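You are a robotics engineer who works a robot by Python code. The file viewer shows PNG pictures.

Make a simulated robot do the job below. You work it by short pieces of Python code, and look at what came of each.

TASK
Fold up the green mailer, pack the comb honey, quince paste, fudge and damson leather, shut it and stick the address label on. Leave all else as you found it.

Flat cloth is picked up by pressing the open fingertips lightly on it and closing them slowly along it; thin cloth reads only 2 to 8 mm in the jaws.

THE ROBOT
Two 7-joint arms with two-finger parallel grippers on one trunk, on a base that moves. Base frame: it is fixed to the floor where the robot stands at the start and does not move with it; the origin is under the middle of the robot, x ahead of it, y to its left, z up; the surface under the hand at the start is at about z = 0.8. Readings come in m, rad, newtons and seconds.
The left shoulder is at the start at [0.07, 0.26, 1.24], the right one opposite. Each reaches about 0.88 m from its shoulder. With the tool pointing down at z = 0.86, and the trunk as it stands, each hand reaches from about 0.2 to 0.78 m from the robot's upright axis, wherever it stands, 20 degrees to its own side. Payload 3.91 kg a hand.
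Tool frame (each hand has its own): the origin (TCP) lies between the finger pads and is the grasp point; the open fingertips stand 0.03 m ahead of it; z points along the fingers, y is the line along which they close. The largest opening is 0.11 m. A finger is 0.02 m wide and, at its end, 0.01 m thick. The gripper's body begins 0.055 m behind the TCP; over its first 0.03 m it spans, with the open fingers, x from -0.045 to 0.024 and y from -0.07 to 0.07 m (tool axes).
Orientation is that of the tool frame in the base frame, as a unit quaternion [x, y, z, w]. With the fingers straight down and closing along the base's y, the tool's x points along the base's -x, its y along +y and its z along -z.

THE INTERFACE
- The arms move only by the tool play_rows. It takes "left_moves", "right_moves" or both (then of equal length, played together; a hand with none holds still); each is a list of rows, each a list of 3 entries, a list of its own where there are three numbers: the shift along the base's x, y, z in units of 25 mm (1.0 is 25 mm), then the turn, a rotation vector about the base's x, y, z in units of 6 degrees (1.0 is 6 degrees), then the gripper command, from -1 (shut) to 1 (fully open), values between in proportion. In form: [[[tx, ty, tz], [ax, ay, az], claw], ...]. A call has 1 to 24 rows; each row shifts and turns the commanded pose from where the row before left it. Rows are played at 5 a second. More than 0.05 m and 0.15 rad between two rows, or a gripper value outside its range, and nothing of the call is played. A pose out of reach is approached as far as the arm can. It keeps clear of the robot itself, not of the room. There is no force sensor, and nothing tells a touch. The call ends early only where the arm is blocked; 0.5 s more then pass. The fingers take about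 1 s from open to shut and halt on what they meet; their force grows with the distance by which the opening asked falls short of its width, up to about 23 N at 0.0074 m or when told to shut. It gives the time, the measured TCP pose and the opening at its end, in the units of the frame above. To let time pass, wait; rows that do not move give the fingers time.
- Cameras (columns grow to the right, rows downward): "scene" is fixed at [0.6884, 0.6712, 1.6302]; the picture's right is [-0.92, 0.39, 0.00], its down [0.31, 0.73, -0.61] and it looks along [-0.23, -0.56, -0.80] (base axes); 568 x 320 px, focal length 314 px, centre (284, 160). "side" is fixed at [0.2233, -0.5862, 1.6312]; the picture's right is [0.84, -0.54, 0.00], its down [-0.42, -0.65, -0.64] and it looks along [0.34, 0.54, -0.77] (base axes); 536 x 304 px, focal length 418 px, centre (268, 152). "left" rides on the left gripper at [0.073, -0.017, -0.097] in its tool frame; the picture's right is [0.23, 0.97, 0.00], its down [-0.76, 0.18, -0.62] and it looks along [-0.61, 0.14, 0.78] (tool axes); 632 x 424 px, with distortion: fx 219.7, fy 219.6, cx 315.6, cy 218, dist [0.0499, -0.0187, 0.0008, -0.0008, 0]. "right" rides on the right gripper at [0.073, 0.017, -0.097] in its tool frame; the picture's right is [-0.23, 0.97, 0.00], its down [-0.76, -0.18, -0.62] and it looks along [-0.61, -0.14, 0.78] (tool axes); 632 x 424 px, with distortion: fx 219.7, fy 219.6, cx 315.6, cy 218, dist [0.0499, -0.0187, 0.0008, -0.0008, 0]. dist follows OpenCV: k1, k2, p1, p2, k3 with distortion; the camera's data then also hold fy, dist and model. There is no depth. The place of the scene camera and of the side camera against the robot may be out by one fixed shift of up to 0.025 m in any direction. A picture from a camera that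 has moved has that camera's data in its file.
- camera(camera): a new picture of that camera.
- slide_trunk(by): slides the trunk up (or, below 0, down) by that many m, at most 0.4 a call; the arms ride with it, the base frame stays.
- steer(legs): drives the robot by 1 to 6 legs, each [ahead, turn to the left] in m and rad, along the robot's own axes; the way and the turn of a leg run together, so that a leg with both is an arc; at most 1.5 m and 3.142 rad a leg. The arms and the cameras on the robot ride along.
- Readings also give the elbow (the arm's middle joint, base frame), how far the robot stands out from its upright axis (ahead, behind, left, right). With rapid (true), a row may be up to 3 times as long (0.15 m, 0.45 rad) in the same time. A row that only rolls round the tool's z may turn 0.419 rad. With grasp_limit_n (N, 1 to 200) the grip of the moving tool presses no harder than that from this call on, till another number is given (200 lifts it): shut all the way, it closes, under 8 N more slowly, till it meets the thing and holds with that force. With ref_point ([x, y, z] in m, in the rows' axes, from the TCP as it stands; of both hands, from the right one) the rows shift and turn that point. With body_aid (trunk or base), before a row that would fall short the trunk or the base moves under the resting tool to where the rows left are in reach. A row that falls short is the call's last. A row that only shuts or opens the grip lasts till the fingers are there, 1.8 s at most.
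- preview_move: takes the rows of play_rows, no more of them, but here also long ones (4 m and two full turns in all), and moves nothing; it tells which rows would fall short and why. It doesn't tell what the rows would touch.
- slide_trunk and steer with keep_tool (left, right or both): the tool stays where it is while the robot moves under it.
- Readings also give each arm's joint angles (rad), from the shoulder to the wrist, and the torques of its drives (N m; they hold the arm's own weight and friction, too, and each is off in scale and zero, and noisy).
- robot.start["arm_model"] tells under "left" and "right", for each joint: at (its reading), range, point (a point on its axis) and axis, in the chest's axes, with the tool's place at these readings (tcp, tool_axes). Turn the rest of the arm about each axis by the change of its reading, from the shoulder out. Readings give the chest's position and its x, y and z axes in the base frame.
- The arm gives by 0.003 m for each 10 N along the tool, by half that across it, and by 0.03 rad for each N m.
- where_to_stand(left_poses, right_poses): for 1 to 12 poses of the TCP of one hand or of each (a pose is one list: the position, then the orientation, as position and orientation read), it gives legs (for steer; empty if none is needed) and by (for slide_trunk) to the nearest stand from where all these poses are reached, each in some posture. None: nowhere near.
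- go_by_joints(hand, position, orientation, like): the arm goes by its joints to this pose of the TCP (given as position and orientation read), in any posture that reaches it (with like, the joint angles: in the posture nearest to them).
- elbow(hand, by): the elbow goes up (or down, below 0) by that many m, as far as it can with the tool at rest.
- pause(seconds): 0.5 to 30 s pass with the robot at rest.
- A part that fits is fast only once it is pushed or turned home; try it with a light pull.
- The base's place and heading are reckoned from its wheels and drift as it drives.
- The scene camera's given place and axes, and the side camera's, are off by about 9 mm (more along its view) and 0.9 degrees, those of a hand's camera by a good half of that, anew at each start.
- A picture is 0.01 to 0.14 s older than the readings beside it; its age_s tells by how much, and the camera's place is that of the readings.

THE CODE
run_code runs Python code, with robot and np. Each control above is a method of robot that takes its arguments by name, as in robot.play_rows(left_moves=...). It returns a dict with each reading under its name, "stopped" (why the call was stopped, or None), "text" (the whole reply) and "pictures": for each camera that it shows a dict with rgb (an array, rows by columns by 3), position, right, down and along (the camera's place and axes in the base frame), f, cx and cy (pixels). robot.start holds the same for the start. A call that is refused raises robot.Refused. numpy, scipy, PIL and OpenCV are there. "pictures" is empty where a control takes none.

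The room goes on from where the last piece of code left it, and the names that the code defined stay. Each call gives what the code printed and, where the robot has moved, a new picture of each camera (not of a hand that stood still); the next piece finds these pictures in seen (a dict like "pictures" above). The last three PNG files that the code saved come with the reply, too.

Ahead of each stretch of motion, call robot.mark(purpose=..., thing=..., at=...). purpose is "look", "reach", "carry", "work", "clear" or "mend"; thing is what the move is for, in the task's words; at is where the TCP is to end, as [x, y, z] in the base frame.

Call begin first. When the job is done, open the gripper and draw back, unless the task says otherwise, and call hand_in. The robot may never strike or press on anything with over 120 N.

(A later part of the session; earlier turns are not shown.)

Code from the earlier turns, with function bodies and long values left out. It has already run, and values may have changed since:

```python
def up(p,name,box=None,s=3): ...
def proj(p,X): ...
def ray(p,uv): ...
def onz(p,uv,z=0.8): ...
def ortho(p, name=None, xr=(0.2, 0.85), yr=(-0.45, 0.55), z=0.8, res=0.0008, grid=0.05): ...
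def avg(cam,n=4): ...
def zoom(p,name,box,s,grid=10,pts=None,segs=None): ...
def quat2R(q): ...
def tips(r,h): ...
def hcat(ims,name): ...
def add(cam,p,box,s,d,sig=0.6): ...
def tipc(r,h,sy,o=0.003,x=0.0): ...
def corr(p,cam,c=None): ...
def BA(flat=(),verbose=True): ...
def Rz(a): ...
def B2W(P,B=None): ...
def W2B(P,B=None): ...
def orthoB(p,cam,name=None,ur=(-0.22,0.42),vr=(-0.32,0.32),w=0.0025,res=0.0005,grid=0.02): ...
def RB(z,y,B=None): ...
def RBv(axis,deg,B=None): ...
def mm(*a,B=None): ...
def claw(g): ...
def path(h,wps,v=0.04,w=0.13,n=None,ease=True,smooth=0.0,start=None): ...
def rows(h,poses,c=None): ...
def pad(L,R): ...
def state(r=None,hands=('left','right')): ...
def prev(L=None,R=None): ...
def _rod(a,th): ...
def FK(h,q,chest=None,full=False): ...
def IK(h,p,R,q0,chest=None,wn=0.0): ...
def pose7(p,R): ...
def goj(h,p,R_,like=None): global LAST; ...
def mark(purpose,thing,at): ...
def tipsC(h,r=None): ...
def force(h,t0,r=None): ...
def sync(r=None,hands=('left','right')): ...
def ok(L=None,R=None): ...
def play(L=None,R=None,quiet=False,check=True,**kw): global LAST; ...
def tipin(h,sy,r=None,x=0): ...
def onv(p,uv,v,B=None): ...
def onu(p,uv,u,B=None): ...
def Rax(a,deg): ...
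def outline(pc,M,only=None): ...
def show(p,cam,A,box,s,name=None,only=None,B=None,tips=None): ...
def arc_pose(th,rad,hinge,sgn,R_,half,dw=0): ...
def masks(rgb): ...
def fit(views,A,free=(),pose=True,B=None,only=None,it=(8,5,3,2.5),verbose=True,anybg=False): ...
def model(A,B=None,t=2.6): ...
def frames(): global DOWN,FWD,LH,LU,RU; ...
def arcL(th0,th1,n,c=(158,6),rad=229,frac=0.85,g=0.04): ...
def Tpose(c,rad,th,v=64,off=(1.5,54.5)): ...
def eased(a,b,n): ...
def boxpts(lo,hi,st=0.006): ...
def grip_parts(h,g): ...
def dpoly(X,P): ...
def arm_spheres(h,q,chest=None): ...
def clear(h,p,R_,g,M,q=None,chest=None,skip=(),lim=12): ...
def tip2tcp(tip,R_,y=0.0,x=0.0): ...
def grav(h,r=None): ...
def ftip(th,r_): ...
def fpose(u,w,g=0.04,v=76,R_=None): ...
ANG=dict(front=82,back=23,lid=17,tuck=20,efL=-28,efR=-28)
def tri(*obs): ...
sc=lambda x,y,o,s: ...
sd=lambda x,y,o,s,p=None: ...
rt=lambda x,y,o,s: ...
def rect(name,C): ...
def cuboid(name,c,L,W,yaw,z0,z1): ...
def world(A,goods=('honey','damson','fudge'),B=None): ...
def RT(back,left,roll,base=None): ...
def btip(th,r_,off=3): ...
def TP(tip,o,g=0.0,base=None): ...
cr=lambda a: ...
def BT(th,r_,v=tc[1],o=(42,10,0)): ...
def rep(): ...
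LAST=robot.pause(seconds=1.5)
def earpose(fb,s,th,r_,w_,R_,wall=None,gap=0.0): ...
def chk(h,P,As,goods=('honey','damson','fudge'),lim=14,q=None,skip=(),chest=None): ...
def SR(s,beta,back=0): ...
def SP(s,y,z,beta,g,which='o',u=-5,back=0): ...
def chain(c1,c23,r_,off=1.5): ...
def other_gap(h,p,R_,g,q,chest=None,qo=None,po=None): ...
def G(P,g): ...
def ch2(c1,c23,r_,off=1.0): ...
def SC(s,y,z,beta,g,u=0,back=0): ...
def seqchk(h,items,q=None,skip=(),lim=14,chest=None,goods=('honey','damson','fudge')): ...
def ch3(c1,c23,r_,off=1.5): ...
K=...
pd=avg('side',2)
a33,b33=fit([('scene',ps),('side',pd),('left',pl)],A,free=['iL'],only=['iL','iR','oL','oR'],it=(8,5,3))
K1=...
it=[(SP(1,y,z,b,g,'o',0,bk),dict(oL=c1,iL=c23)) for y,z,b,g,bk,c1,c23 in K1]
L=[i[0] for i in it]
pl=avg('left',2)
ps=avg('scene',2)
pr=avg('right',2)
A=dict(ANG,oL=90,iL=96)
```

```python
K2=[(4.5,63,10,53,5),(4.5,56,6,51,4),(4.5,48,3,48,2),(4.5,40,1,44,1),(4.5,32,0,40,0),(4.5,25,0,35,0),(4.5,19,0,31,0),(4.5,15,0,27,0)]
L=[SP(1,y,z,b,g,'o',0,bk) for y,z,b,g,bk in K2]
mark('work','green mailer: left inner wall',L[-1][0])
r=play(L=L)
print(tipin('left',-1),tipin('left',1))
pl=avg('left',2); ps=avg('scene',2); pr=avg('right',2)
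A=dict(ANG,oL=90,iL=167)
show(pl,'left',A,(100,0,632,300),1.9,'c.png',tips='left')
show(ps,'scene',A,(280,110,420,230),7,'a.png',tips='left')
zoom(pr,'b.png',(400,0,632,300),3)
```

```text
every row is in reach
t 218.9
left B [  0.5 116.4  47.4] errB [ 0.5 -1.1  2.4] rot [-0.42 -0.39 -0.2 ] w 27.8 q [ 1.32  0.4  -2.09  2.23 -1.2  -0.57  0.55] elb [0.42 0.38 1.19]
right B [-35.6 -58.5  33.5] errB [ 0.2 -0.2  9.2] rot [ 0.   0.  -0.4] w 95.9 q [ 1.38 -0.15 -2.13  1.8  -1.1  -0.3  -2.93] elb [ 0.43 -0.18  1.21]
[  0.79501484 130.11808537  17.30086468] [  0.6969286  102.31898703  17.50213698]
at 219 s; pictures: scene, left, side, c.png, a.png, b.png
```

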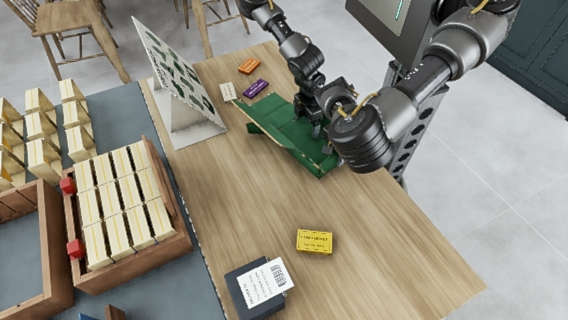

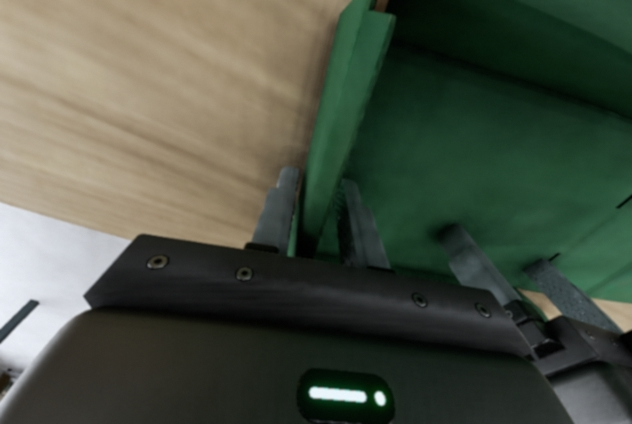

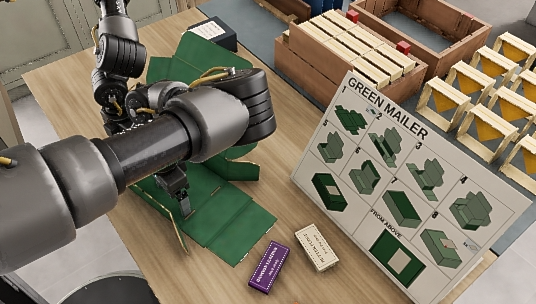

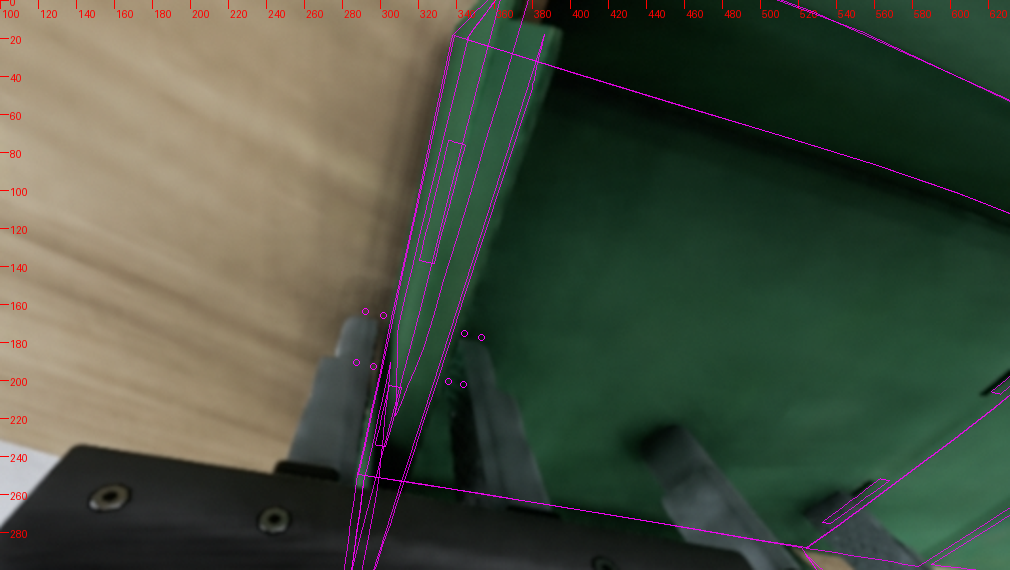

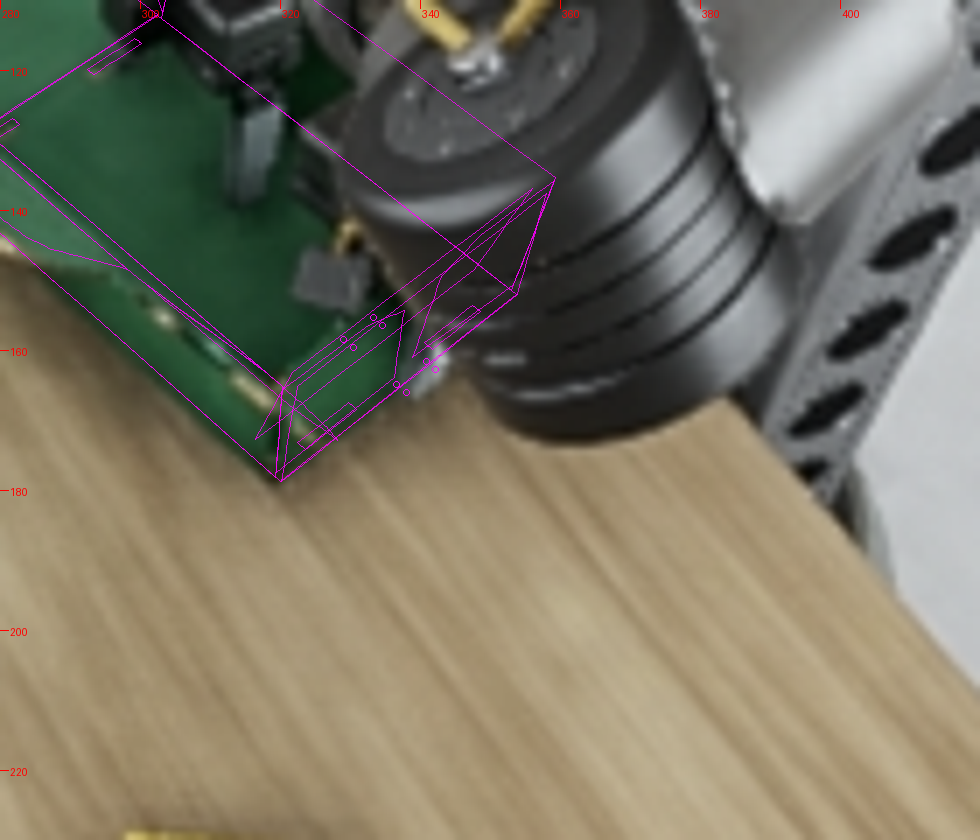

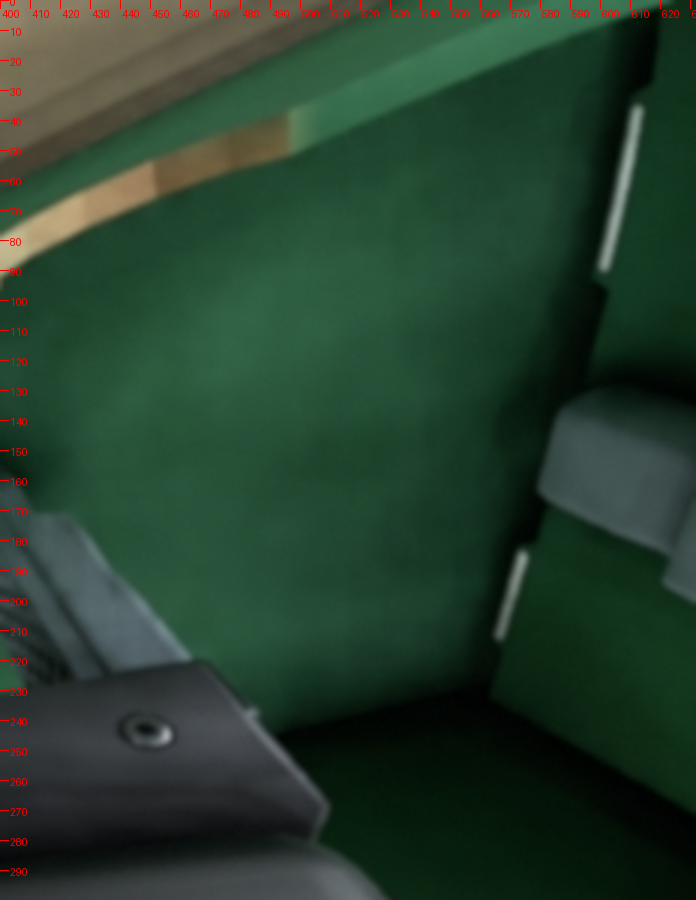

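```python
L=[SP(1,4.5,15,0,g,'o',0,0) for g in(23,19,15,12)]
L+=[G(L[-1],6),G(L[-1],0)]
mark('work','green mailer: left inner wall',L[-1][0])
r=play(L=L)
print(tipin('left',-1),tipin('left',1)); print(r['text'][:600])
pl=avg('left',2); ps=avg('scene',2); pr=avg('right',3)
A=dict(ANG,oL=90,iL=180)
show(pl,'left',A,(100,0,632,300),1.9,'c.png',tips='left')
zoom(pr,'b.png',(480,0,632,260),4)
```

```text
every row is in reach
t 220.7
left B [ -0.6 122.4  43. ] errB [-0.6 -2.6 -2. ] rot [ 0.07 -0.25 -0.2 ] w 8.5 q [ 1.31  0.41 -2.1   2.23 -1.2  -0.57  0.53] elb [0.41 0.39 1.19]
right B [-35.6 -59.5  32.6] errB [ 0.2 -1.1  8.3] rot [ 0.    0.   -0.17] w 95.9 q [ 1.38 -0.15 -2.13  1.8  -1.1  -0.3  -2.93] elb [ 0.43 -0.18  1.21]
[ -0.40706984 126.71717278  13.00587937] [ -0.43682476 118.21723218  12.99472097]
time: 220.7
left_position: [0.3048, 0.1895, 0.843]
left_orientation: [0.986, 0.165, 0.002, -0.001]
left_gripper_width: 0.0085
left_joint angles: [1.309, 0.414, -2.101, 2.234, -1.196, -0.574, 0.534]
left_joint torques: [13.75, 0.97, 4.37, 5.22, -1.36, 0.41, -0.1]
left_elbow: [0.4092, 0.3875, 1.1864]
right_position: [0.3315, 0.0062, 0.8326]
right_orientation: [-0.077, 0.997, 0.0, 0.0]
right_gripper_width: 0.0959
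right_joint angles: [1.377, -0.152, -2.126, 1.803, -1.096, -0.302, -2.929]
right_joint torques: [14.22, 0.11, 1.21, -1.04, 0.34, -0.47, -0.08]
right_elbow: [0.4288, -0.1782, 1.2075]
left
at 221 s; pictures: scene, left, side, c.png, b.png
```

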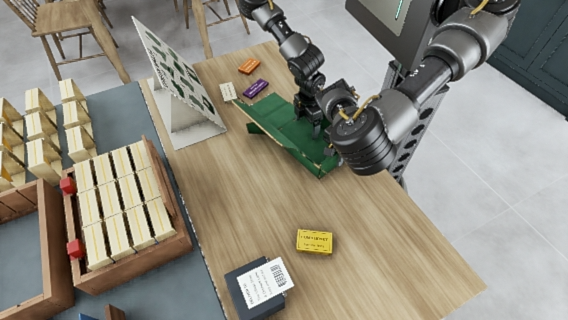

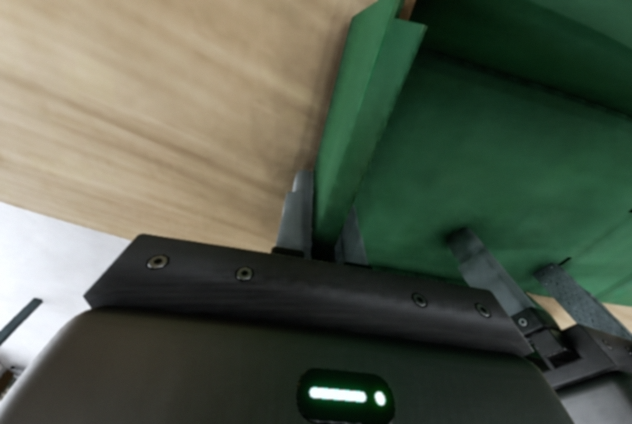

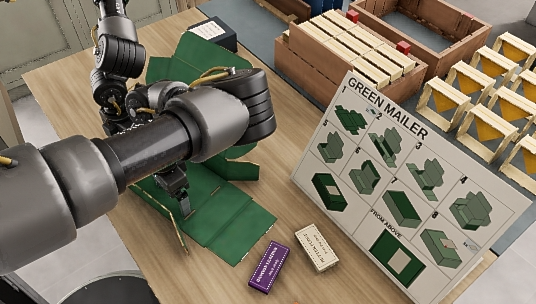

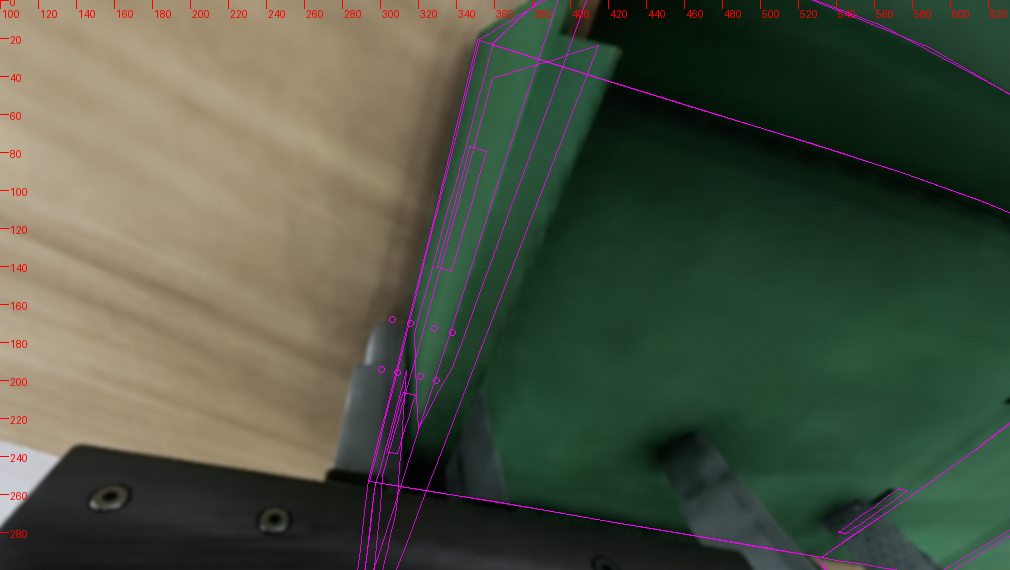

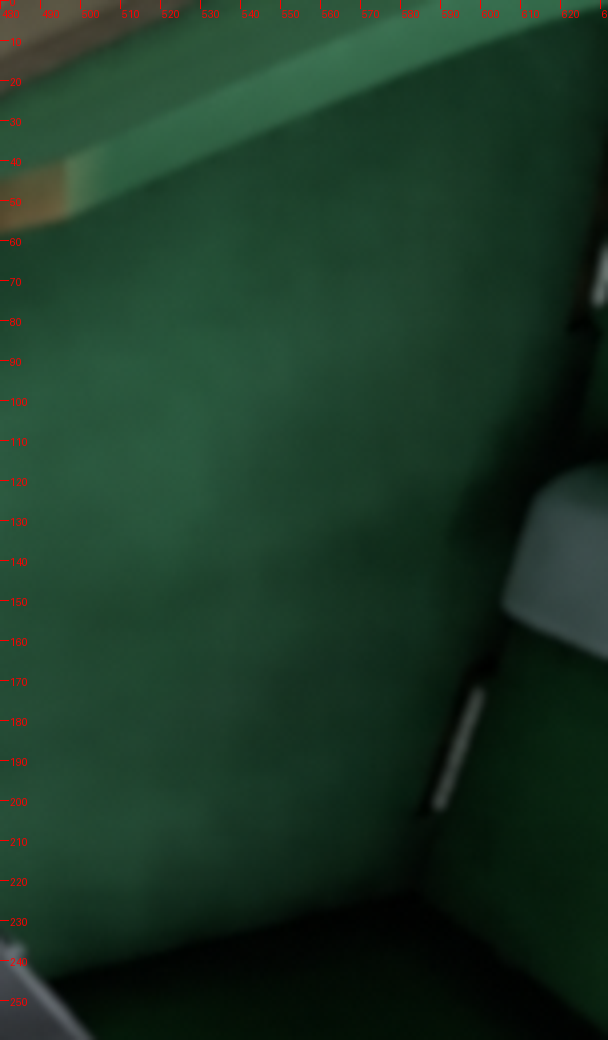

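```python
pr=avg('right',10)
def bright(p,gam=0.5):
    q=dict(p); q['rgb']=(255*(p['rgb']/255.)**gam).astype(np.uint8); return q
zoom(bright(pr),'a.png',(565,145,625,225),12)
zoom(bright(pr),'b.png',(592,30,632,110),12)
pc=corr(pr,'right')
for uv in[(599.3,172.5),(589.5,201.5),(629.5,76)]:
    print(uv,[ (W2B(onv(pc,uv,v/1000))*1000).round(1) if False else None for v in(117,)])
print(W2B(pc['position'])*1000)
for w_ in(0,3,6): print(w_,proj(pc,mm(43-15,117,w_)).round(1),proj(pc,mm(43+15,117,w_)).round(1))
pl=avg('left',4); zoom(bright(pl,0.7),'c.png',(300,0,460,200),5)
```

```text
(599.3, 172.5) [None]
(589.5, 201.5) [None]
(629.5, 76) [None]
[-106.91814205  -25.8842826   139.61404159]
0 [595.6 166. ] [584.2 200.5]
3 [599.9 168. ] [588.  202.8]
6 [604.4 170.1] [591.9 205.2]
at 221 s; pictures: a.png, b.png, c.png
```

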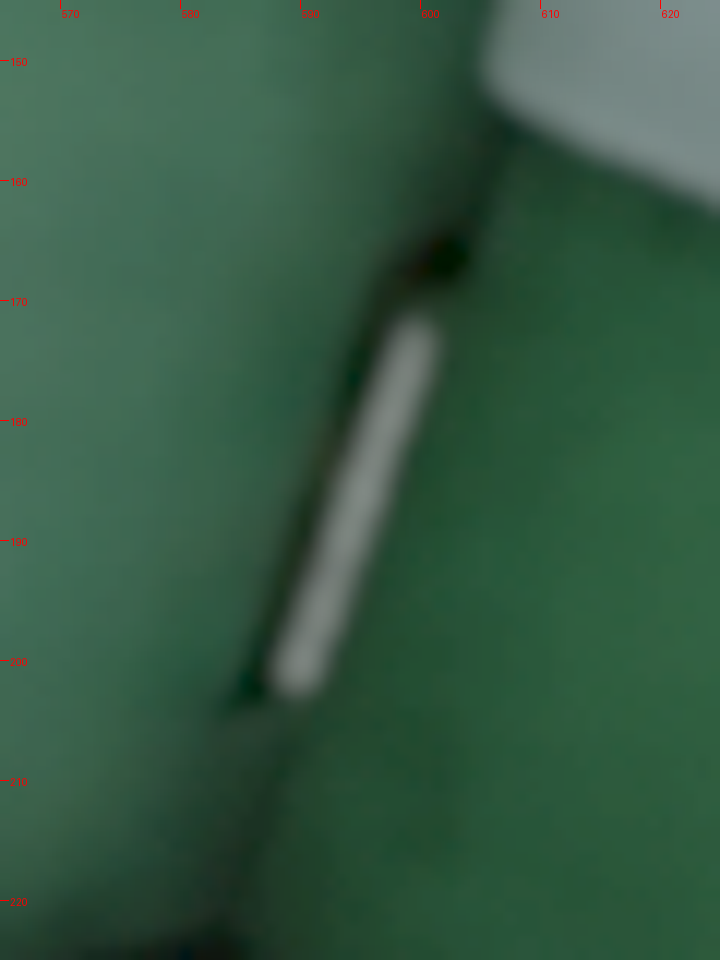

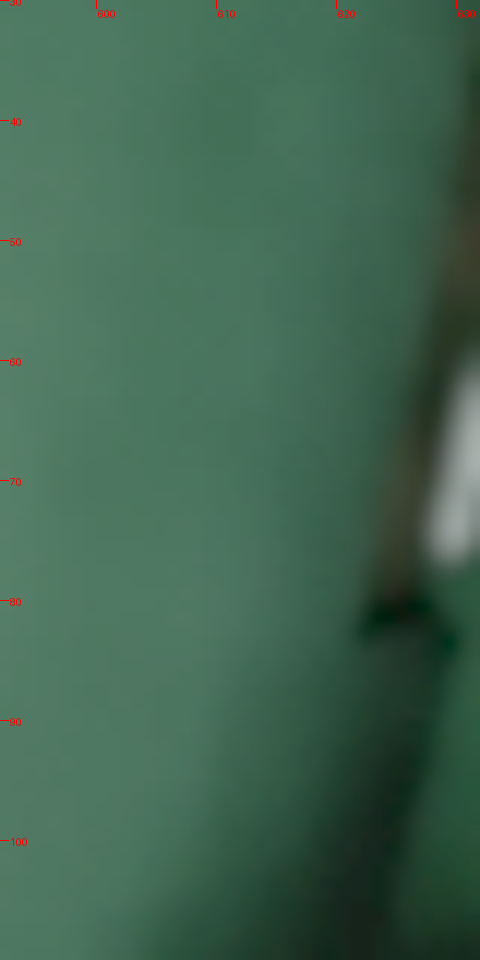

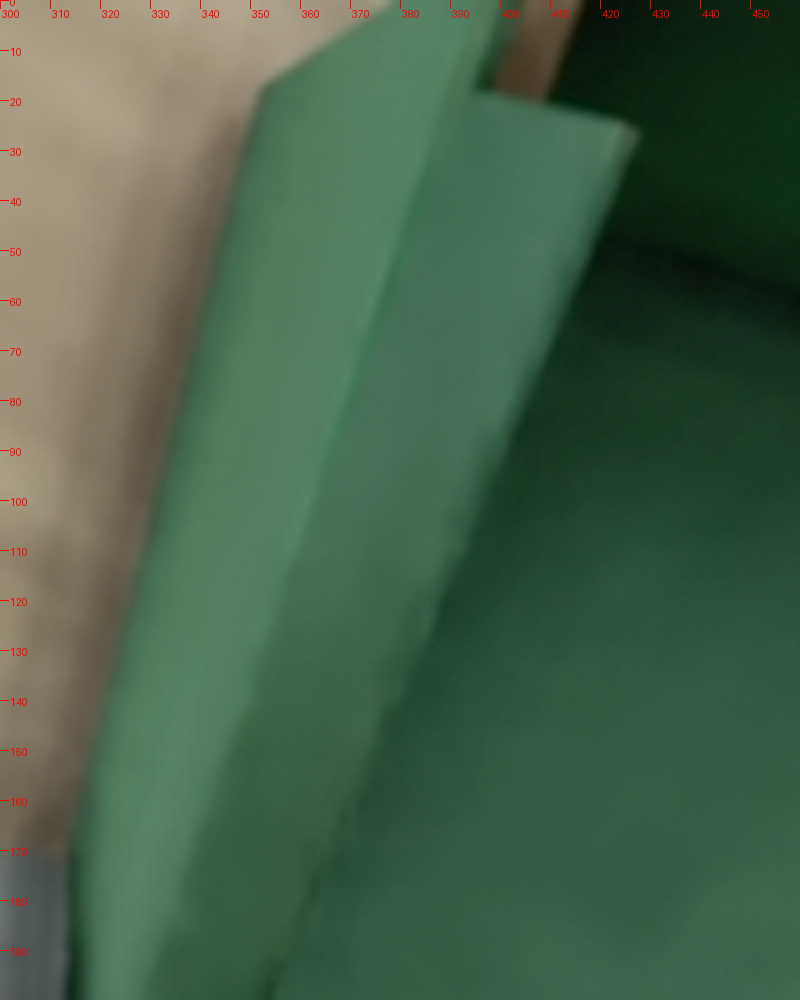

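```python
tq3=np.array(LAST['left_joint torques'])
L=[G(SP(1,2.5,z,0,12,'o',0,0),0) for z in(12,9,6.5,4.5)]
mark('work','green mailer: left inner wall',L[-1][0])
r=play(L=L+[L[-1]]*2)
print(tipin('left',-1),tipin('left',1),force('left',tq3))
pr2=avg('right',10)
zoom(bright(pr2),'a.png',(565,145,625,225),12)
zoom(bright(pr2),'b.png',(592,30,632,110),12)
pl=avg('left',4); zoom(bright(pl,0.7),'c.png',(300,0,460,200),5)
```

```text
every row is in reach
t 222.0
left B [ -0.1 122.5  40.9] errB [-0.1 -0.5  6.4] rot [ 0.06 -0.36 -0.2 ] w 8.6 q [ 1.3   0.42 -2.1   2.22 -1.2  -0.58  0.52] elb [0.41 0.39 1.19]
right B [-35.7 -59.4  32.6] errB [ 0.1 -1.1  8.3] rot [ 0.05 -0.25 -0.17] w 95.9 q [ 1.38 -0.15 -2.13  1.8  -1.1  -0.3  -2.93] elb [ 0.43 -0.18  1.21]
[  0.09578666 126.81438371  10.90482535] [  0.06568394 118.21444055  10.89637534] (array([-1.1,  5.6, 25.5]), array([-4.71, -0.74, -1.77, -3.96,  1.6 , -0.49,  0.06]))
at 222 s; pictures: scene, side, a.png, b.png, c.png
```

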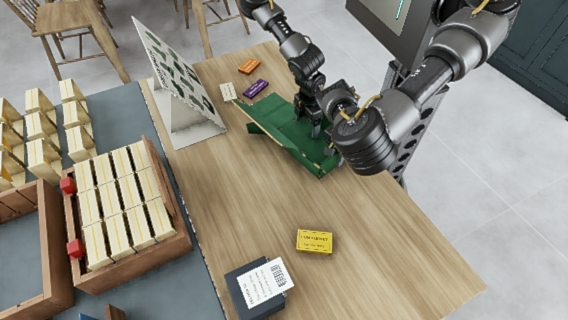

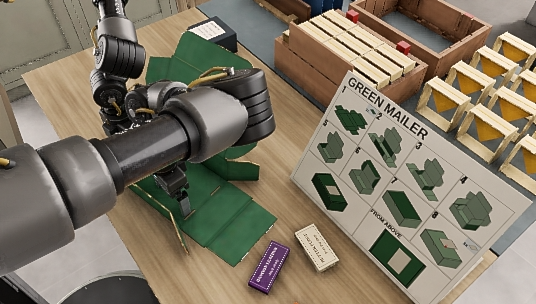

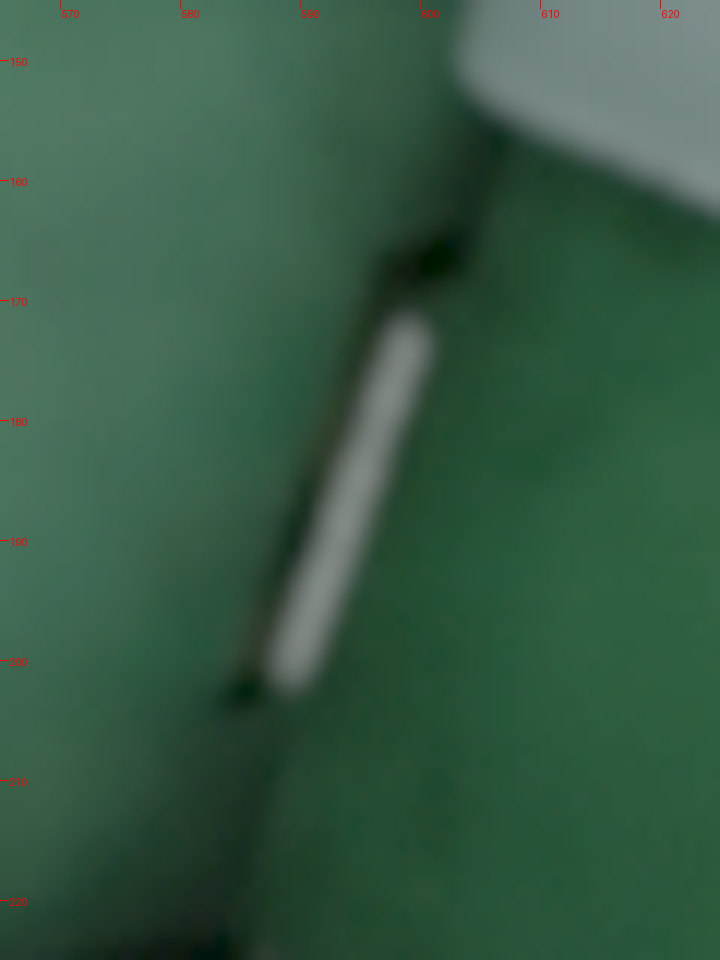

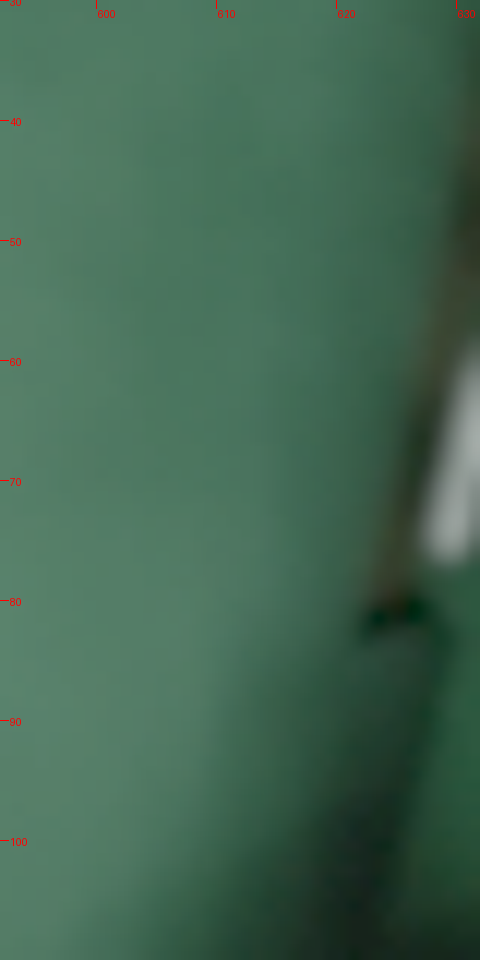

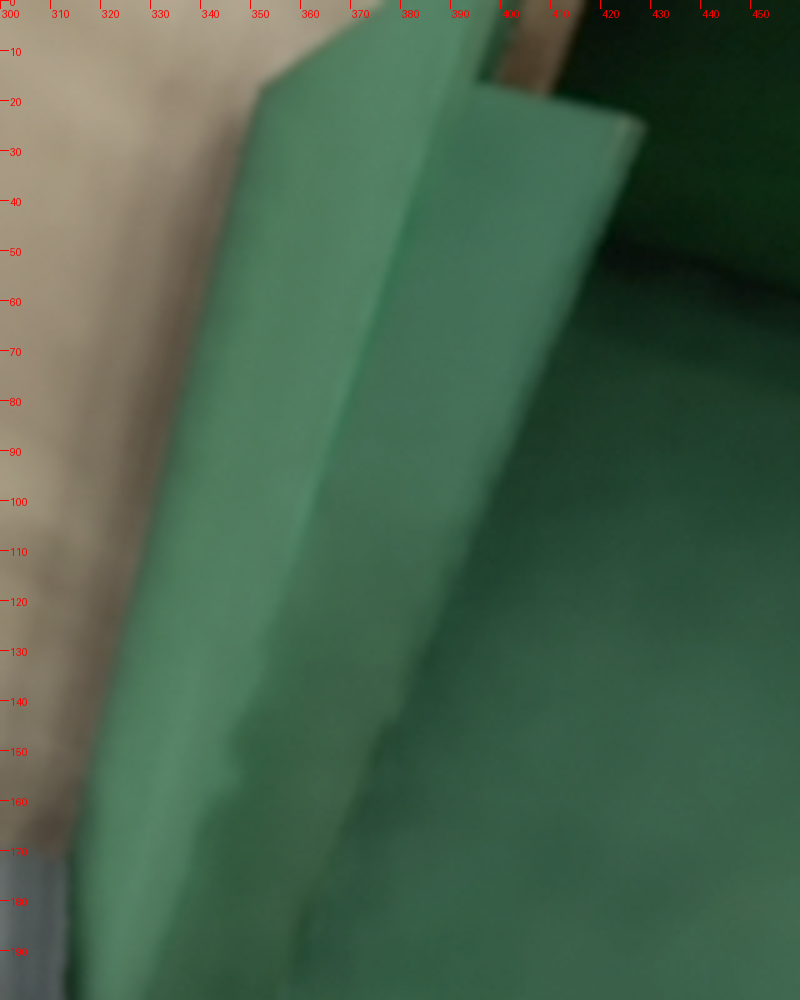

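```python
L=[G(SP(1,y,z,0,12,'o',0,0),0) for y,z in((1.7,4.5),(0.8,4.0),(0.8,3.5),(0.8,3.5))]
mark('work','green mailer: left inner wall',L[-1][0])
r=play(L=L,grasp_limit_n=10)
print(tipin('left',-1),tipin('left',1),force('left',tq3))
pr2=avg('right',10)
zoom(bright(pr2),'a.png',(565,145,625,225),12)
zoom(bright(pr2),'b.png',(592,30,632,110),12)
pl=avg('left',4); zoom(bright(pl,0.7),'c.png',(300,0,460,200),5)
```

```text
every row is in reach
t 222.9
left B [ -0.7 123.9  37.5] errB [-0.7  2.6  4. ] rot [ 0.15 -0.49 -0.2 ] w 9.0 q [ 1.29  0.41 -2.1   2.21 -1.19 -0.59  0.52] elb [0.41 0.39 1.18]
right B [-35.7 -59.4  32.6] errB [ 0.1 -1.1  8.3] rot [-0.03 -0.11 -0.17] w 95.9 q [ 1.38 -0.15 -2.13  1.8  -1.1  -0.3  -2.93] elb [ 0.43 -0.18  1.21]
[ -0.41688616 128.43110235   7.51301528] [ -0.4483155  119.43118825   7.48938607] (array([-1.7,  8.2, 16.1]), array([-1.97, -1.56,  1.05, -3.06,  1.75, -0.71, -0.08]))
at 223 s; pictures: scene, left, side, a.png, b.png, c.png
```

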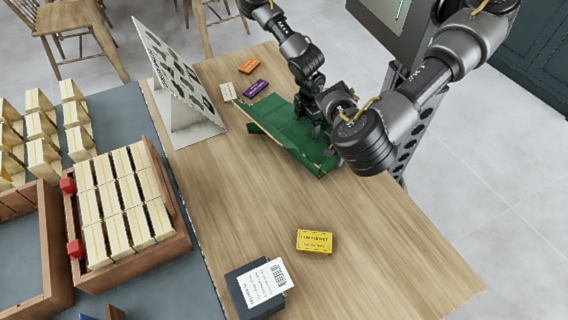

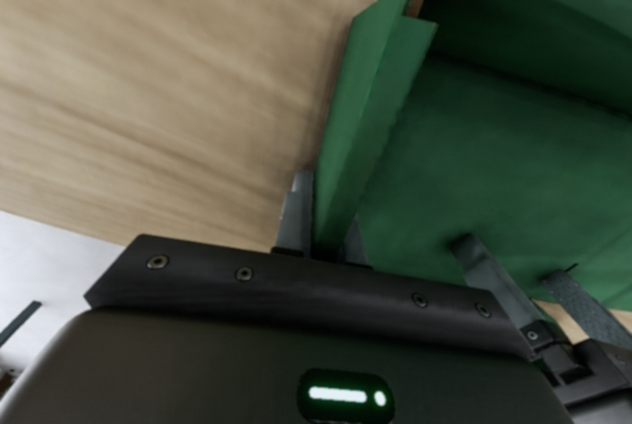

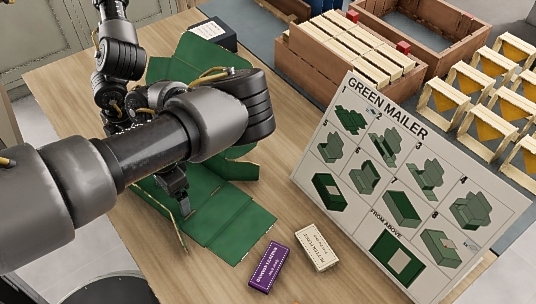

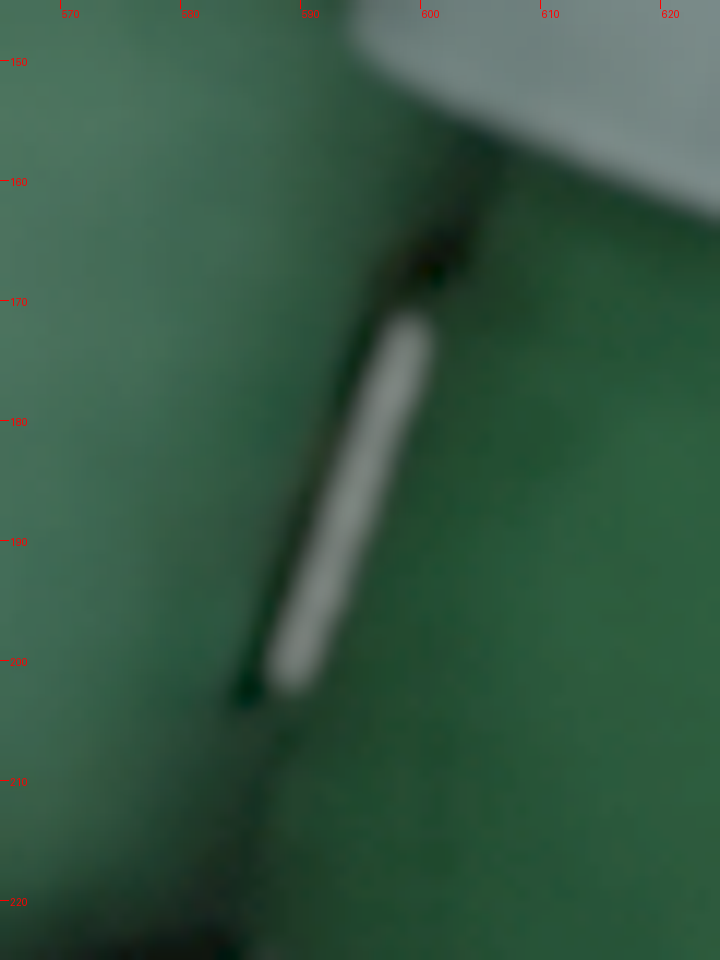

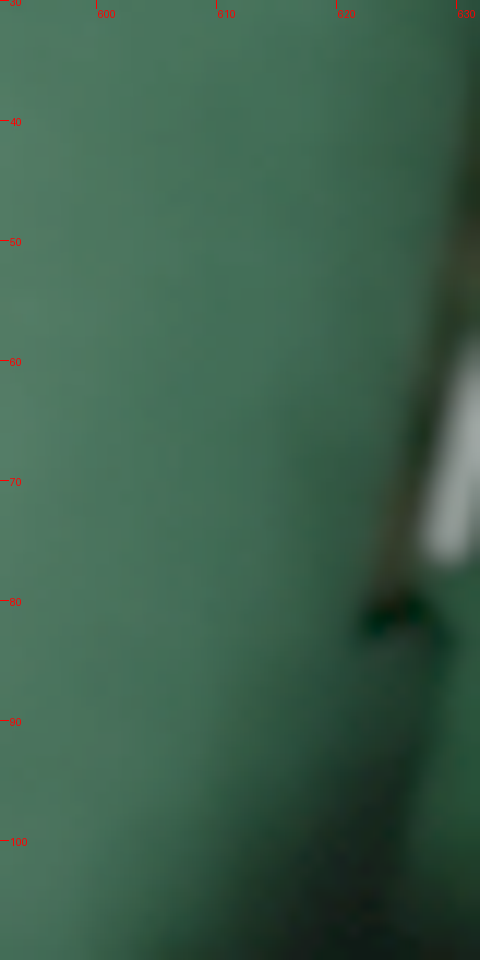

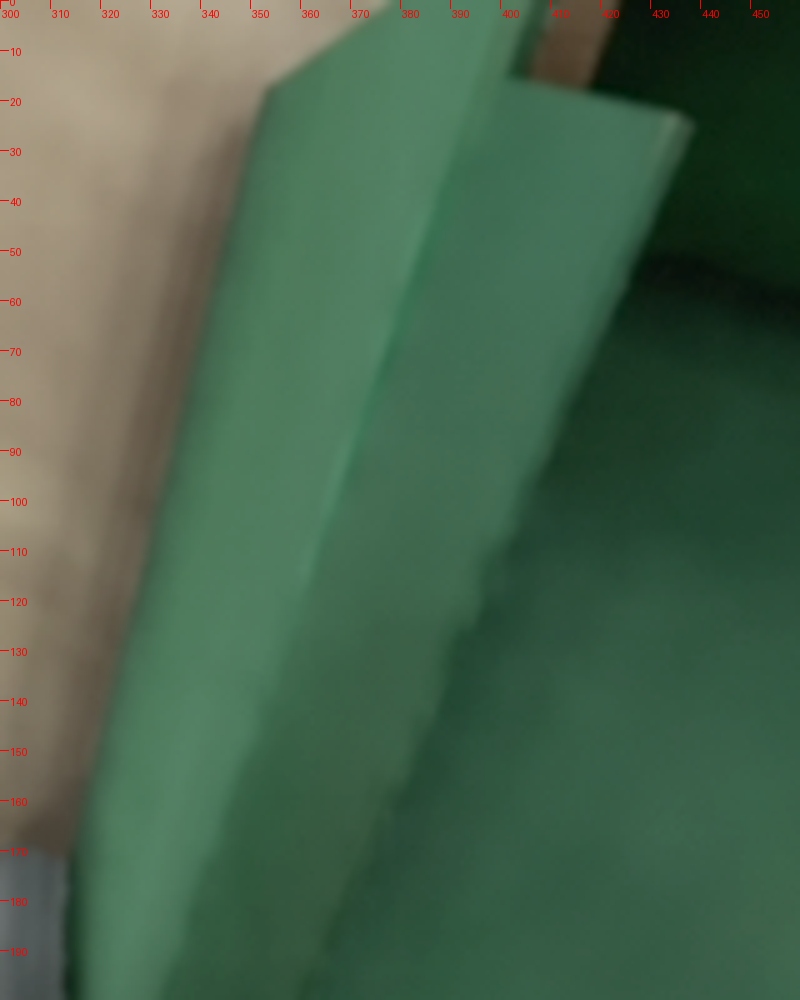

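```python
L=[G(SC(1,-2.8,7.5,0,9),0),SC(1,-3,9,0,16),SC(1,-3.5,11,0,24)]
mark('clear','green mailer: left inner wall',L[-1][0])
r=play(L=L+[L[-1]]*2,grasp_limit_n=200)
print(tipin('left',-1),tipin('left',1))
pr2=avg('right',10)
zoom(bright(pr2),'a.png',(552,20,632,240),4.5)
pl=avg('left',4); zoom(bright(pl,0.7),'c.png',(260,0,480,280),3.5)
```

```text
every row is in reach
t 224.4
left B [  0.3 123.2  41.2] errB [0.3 0.2 0.2] rot [ 0.09 -0.13 -0.31] w 24.0 q [ 1.3   0.42 -2.1   2.22 -1.19 -0.58  0.52] elb [0.41 0.39 1.18]
right B [-35.6 -59.5  32.6] errB [ 0.2 -1.1  8.3] rot [ 0.    0.   -0.17] w 95.9 q [ 1.38 -0.15 -2.13  1.8  -1.1  -0.3  -2.93] elb [ 0.43 -0.18  1.21]
[  0.38571804 135.25699177  11.219866  ] [  0.25431961 111.25738396  11.18037422]
at 224 s; pictures: scene, left, side, a.png, c.png
```

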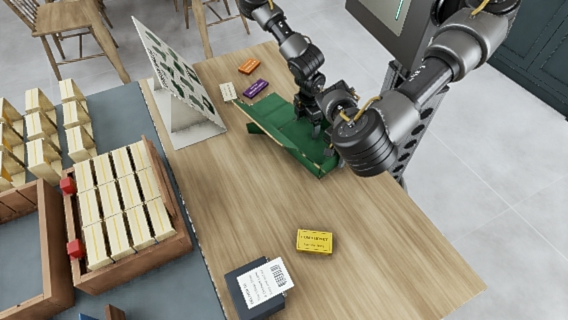

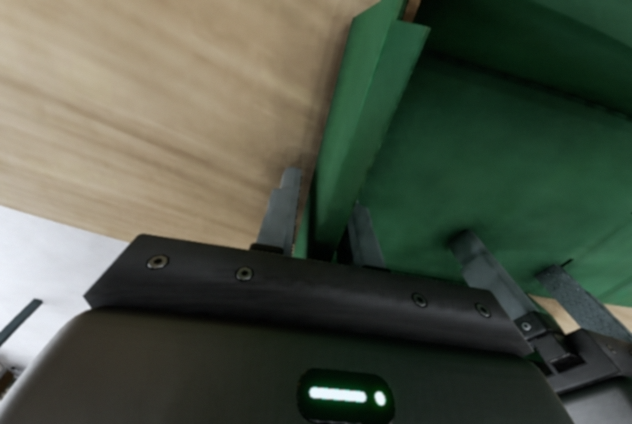

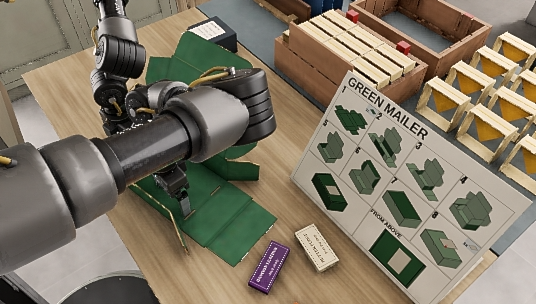

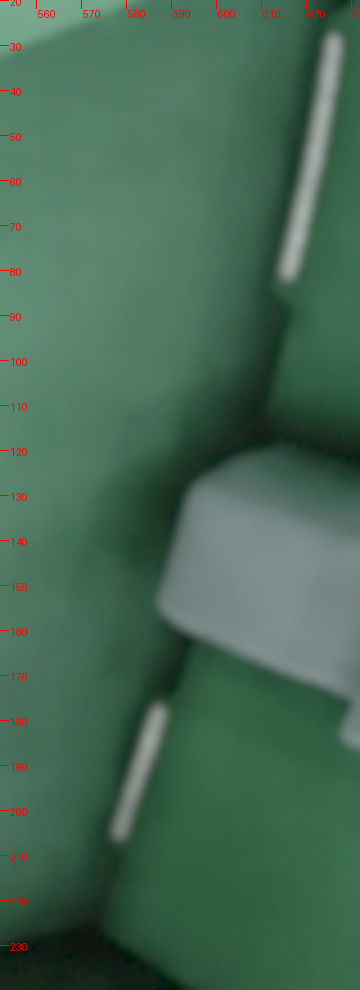

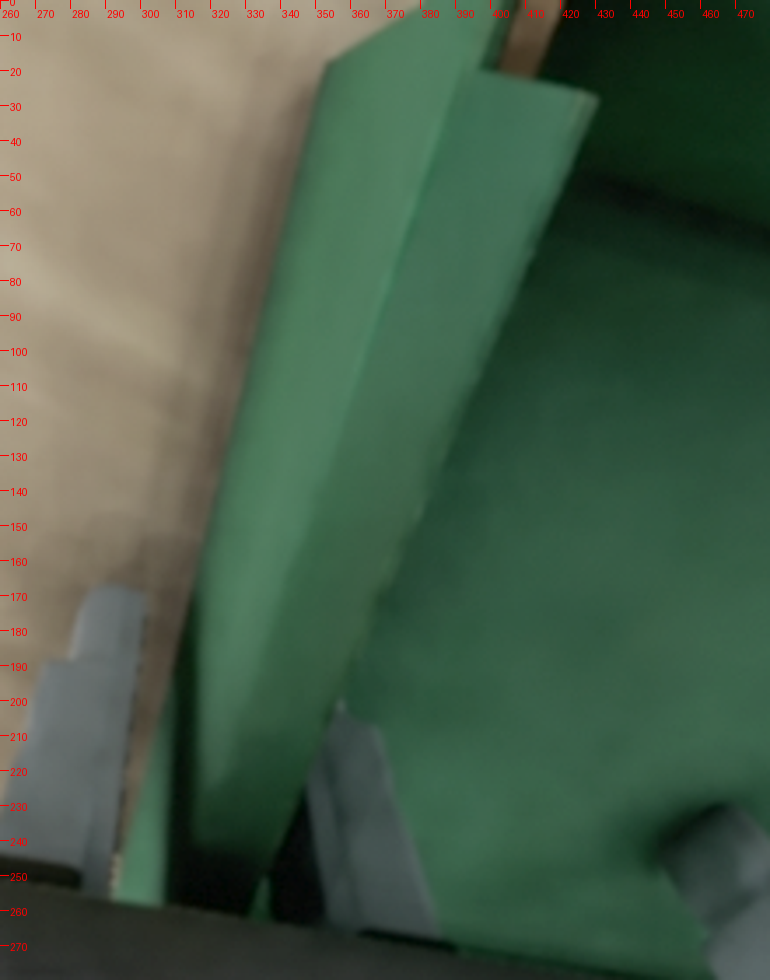

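```python
A=dict(oL=90,iL=180)
it=[(SC(1,-3,z,0,g,u,bk),A) for z,g,u,bk in[(20,22,15,-8),(28,18,32,-17),(32,12,46,-24),(20,9,46,-24),(12,9,46,-24)]]
q=seqchk('left',it,skip=[(f,k) for f in('f+','f-') for k in('iL','oL','efL','ebL')],lim=20)
pd=avg('side',3); zoom(pd,'a.png',(70,50,170,140),9)
```

```text
[ 15. 123.  20.] 22 [ 1.41  0.28 -2.28  2.28 -1.17 -0.7   0.73] 0.1 gap 38 [(16, 'f+', 'base'), (18, 'f+', 'table'), (18, 'f-', 'table'), (18, 'f-', 'base'), (20, 'body', 'efL')]
[ 32. 123.  28.] 18 [ 1.44  0.11 -2.4   2.32 -1.28 -0.82  1.03] 0.2 gap 15 [(18, 'body', 'efL')]
[ 46. 123.  32.] 12 [ 1.44 -0.05 -2.53  2.32 -1.39 -0.88  1.32] 0.7 gap -7 [(15, 'body', 'efL'), (15, 'body', 'iL'), (15, 'body', 'oL')]
[ 46. 123.  20.] 9 [ 1.41 -0.03 -2.52  2.28 -1.39 -0.9   1.28] 0.6 gap -12 [(4, 'body', 'efL'), (4, 'body', 'iL'), (4, 'body', 'oL'), (13, 'f+', 'base'), (13, 'f-', 'base'), (15, 'f+', 'table'), (15, 'f-', 'table')]
[ 46. 123.  12.] 9 [ 1.38 -0.01 -2.51  2.26 -1.39 -0.91  1.24] 0.6 gap -13 [(1, 'body', 'efL'), (2, 'body', 'iL'), (2, 'body', 'oL'), (5, 'f+', 'base'), (6, 'f-', 'base'), (7, 'f+', 'table'), (7, 'f-', 'table')]
at 224 s; pictures: a.png
```

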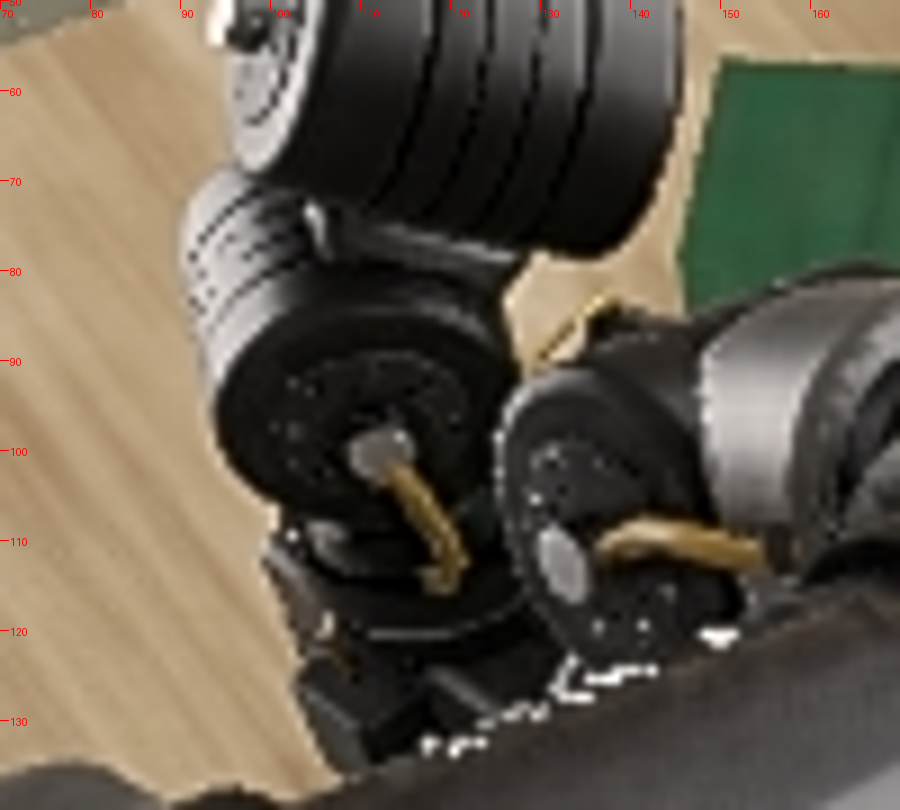

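```python
it=[(SC(1,-3,z,0,g,u,bk),A) for z,g,u,bk in[(16,22,-22,6),(19,20,-44,13),(20,12,-63,21),(11,9,-63,21),(7.5,9,-63,21),(11,9,-64,23)]]
q=seqchk('left',it,skip=[(f,k) for f in('f+','f-') for k in('iL','oL','efL','ebL')],lim=20)
```

```text
[-22. 123.  16.] 22 [ 1.35  0.42 -2.16  2.24 -1.07 -0.47  0.49] 0.0 gap 37 [(12, 'f+', 'base'), (14, 'f+', 'table'), (14, 'f-', 'table'), (15, 'f-', 'base'), (18, 'cam', 'dL'), (20, 'body', 'iL'), (20, 'body', 'oL')]
[-44. 123.  19.] 20 [ 1.33  0.45 -2.12  2.22 -1.04 -0.36  0.43] 0.0 gap 38 [(14, 'f+', 'base'), (16, 'f-', 'base'), (16, 'f+', 'table'), (16, 'f-', 'table'), (18, 'body', 'iL'), (18, 'body', 'oL')]
[-63. 123.  20.] 12 [ 1.3   0.49 -2.09  2.18 -1.01 -0.21  0.34] 0.0 gap 40 [(12, 'f+', 'front'), (13, 'body', 'iL'), (13, 'body', 'oL'), (13, 'f-', 'front'), (14, 'f+', 'base'), (14, 'f-', 'base'), (16, 'cam', 'oL'), (16, 'f+', 'table'), (16, 'f-', 'table'), (16, 'cam', 'iL'), (17, 'cam', 'ebL'), (18, 'cam', 'dL'), (19, 'cam', 'back'), (19, 'body', 'efL')]
[-63. 123.  11.] 9 [ 1.28  0.49 -2.08  2.15 -1.01 -0.22  0.32] 0.0 gap 40 [(4, 'body', 'iL'), (4, 'body', 'oL'), (5, 'f+', 'base'), (5, 'f-', 'base'), (7, 'cam', 'oL'), (7, 'f+', 'table'), (7, 'f-', 'table'), (8, 'cam', 'iL'), (8, 'cam', 'ebL'), (10, 'f+', 'front'), (11, 'body', 'efL'), (11, 'f-', 'front'), (13, 'cam', 'back'), (14, 'cam', 'dL'), (17, 'cam', 'lid')]
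[-63. 123.   7.] 9 [ 1.27  0.49 -2.08  2.14 -1.01 -0.23  0.31] 0.0 gap 40 [(0, 'body', 'iL'), (0, 'body', 'oL'), (1, 'f+', 'base'), (2, 'f-', 'base'), (3, 'f+', 'table'), (3, 'f-', 'table'), (4, 'cam', 'oL'), (5, 'cam', 'ebL'), (5, 'cam', 'iL'), (8, 'body', 'efL'), (10, 'f+', 'front'), (11, 'f-', 'front'), (12, 'cam', 'back'), (13, 'cam', 'dL'), (16, 'cam', 'lid')]
[-64. 123.  11.] 9 [ 1.27  0.5  -2.08  2.13 -1.   -0.18  0.29] 0.0 gap 42 [(2, 'body', 'iL'), (2, 'body', 'oL'), (3, 'cam', 'oL'), (3, 'cam', 'ebL'), (4, 'cam', 'iL'), (4, 'f+', 'base'), (5, 'f-', 'base'), (6, 'f+', 'table'), (6, 'f-', 'table'), (9, 'f+', 'front'), (10, 'body', 'efL'), (10, 'cam', 'back'), (11, 'f-', 'front'), (11, 'cam', 'dL'), (14, 'cam', 'lid')]
at 224 s; pictures: none, as the robot has not moved
```

```python
c0=np.array(LAST['chest position'])
for dz in(-0.08,-0.04,0,0.05,0.1):
    for u,bk in((58,-20),(60,-23)):
        p,R_,g=SC(1,-2.5,12,0,9,u,bk); q,e,m,el=IK('left',p,R_,LAST['left_joint angles'],c0+[0,0,dz])
        print(dz,u,bk,q.round(2),round(e*1000,1),round(m,2),el.round(2),'gap',other_gap('left',p,R_,g,q,c0+[0,0,dz]) if dz==0 else '',clear('left',p,R_,g,world(dict(ANG,oL=90,iL=180)),q,c0+[0,0,dz],skip=[(f,k) for f in('f+','f-','body') for k in('iL','oL','efL','ebL','table','base')],lim=20))
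L=path('left',[SC(1,-3,24,0,20,32,-12),SC(1,-2.5,26,0,12,59,-22),SC(1,-2.5,8,0,9,59,-22)],v=0.01,w=0.06)
ok(L)
pr=avg('right',3); zoom(pr,'a.png',(0,0,632,424),1.5)
```

```text
-0.08 58 -20 [ 1.65  0.06 -2.42  2.45 -1.27 -0.74  1.15] 0.3 0.06 [0.45 0.26 1.22] gap  [(8, 'f+', 'table'), (8, 'f-', 'table'), (14, 'f+', 'back'), (15, 'f-', 'back'), (18, 'cam', 'dL')]
-0.08 60 -23 [ 1.64 -0.03 -2.48  2.47 -1.32 -0.78  1.3 ] 0.5 0.05 [0.45 0.23 1.21] gap  [(7, 'f+', 'table'), (7, 'f-', 'table'), (13, 'f+', 'back'), (14, 'f-', 'back')]
-0.04 58 -20 [ 1.52  0.11 -2.42  2.35 -1.29 -0.8   1.05] 0.3 0.15 [0.44 0.28 1.21] gap  [(8, 'f+', 'table'), (8, 'f-', 'table'), (14, 'f+', 'back'), (15, 'f-', 'back'), (18, 'cam', 'dL')]
-0.04 60 -23 [ 1.51  0.03 -2.47  2.35 -1.34 -0.84  1.2 ] 0.4 0.09 [0.44 0.25 1.21] gap  [(7, 'f+', 'table'), (7, 'f-', 'table'), (13, 'f+', 'back'), (14, 'f-', 'back')]
0 58 -20 [ 1.4   0.17 -2.38  2.23 -1.27 -0.87  0.91] 0.2 0.18 [0.43 0.3  1.21] gap 20 [(8, 'f+', 'table'), (8, 'f-', 'table'), (14, 'f+', 'back'), (15, 'f-', 'back'), (18, 'cam', 'dL')]
0 60 -23 [ 1.4   0.1  -2.45  2.23 -1.33 -0.9   1.05] 0.4 0.12 [0.44 0.28 1.21] gap 3 [(7, 'f+', 'table'), (7, 'f-', 'table'), (13, 'f+', 'back'), (14, 'f-', 'back')]
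0.05 58 -20 [ 1.24  0.28 -2.29  2.06 -1.22 -0.95  0.65] 0.1 0.25 [0.41 0.34 1.2 ] gap  [(8, 'f+', 'table'), (8, 'f-', 'table'), (14, 'f+', 'back'), (15, 'f-', 'back'), (18, 'cam', 'dL')]
0.05 60 -23 [ 1.24  0.21 -2.35  2.06 -1.27 -0.99  0.79] 0.2 0.19 [0.41 0.32 1.2 ] gap  [(7, 'f+', 'table'), (7, 'f-', 'table'), (13, 'f+', 'back'), (14, 'f-', 'back')]
0.1 58 -20 [ 1.03  0.4  -2.1   1.89 -1.1  -1.04  0.27] 0.1 0.37 [0.37 0.38 1.2 ] gap  [(8, 'f+', 'table'), (8, 'f-', 'table'), (14, 'f+', 'back'), (15, 'f-', 'back'), (18, 'cam', 'dL')]
0.1 60 -23 [ 1.02  0.37 -2.13  1.89 -1.14 -1.1   0.34] 0.1 0.32 [0.37 0.37 1.19] gap  [(7, 'f+', 'table'), (7, 'f-', 'table'), (13, 'f+', 'back'), (14, 'f-', 'back')]
every row is in reach
at 224 s; pictures: scene, side, a.png
```

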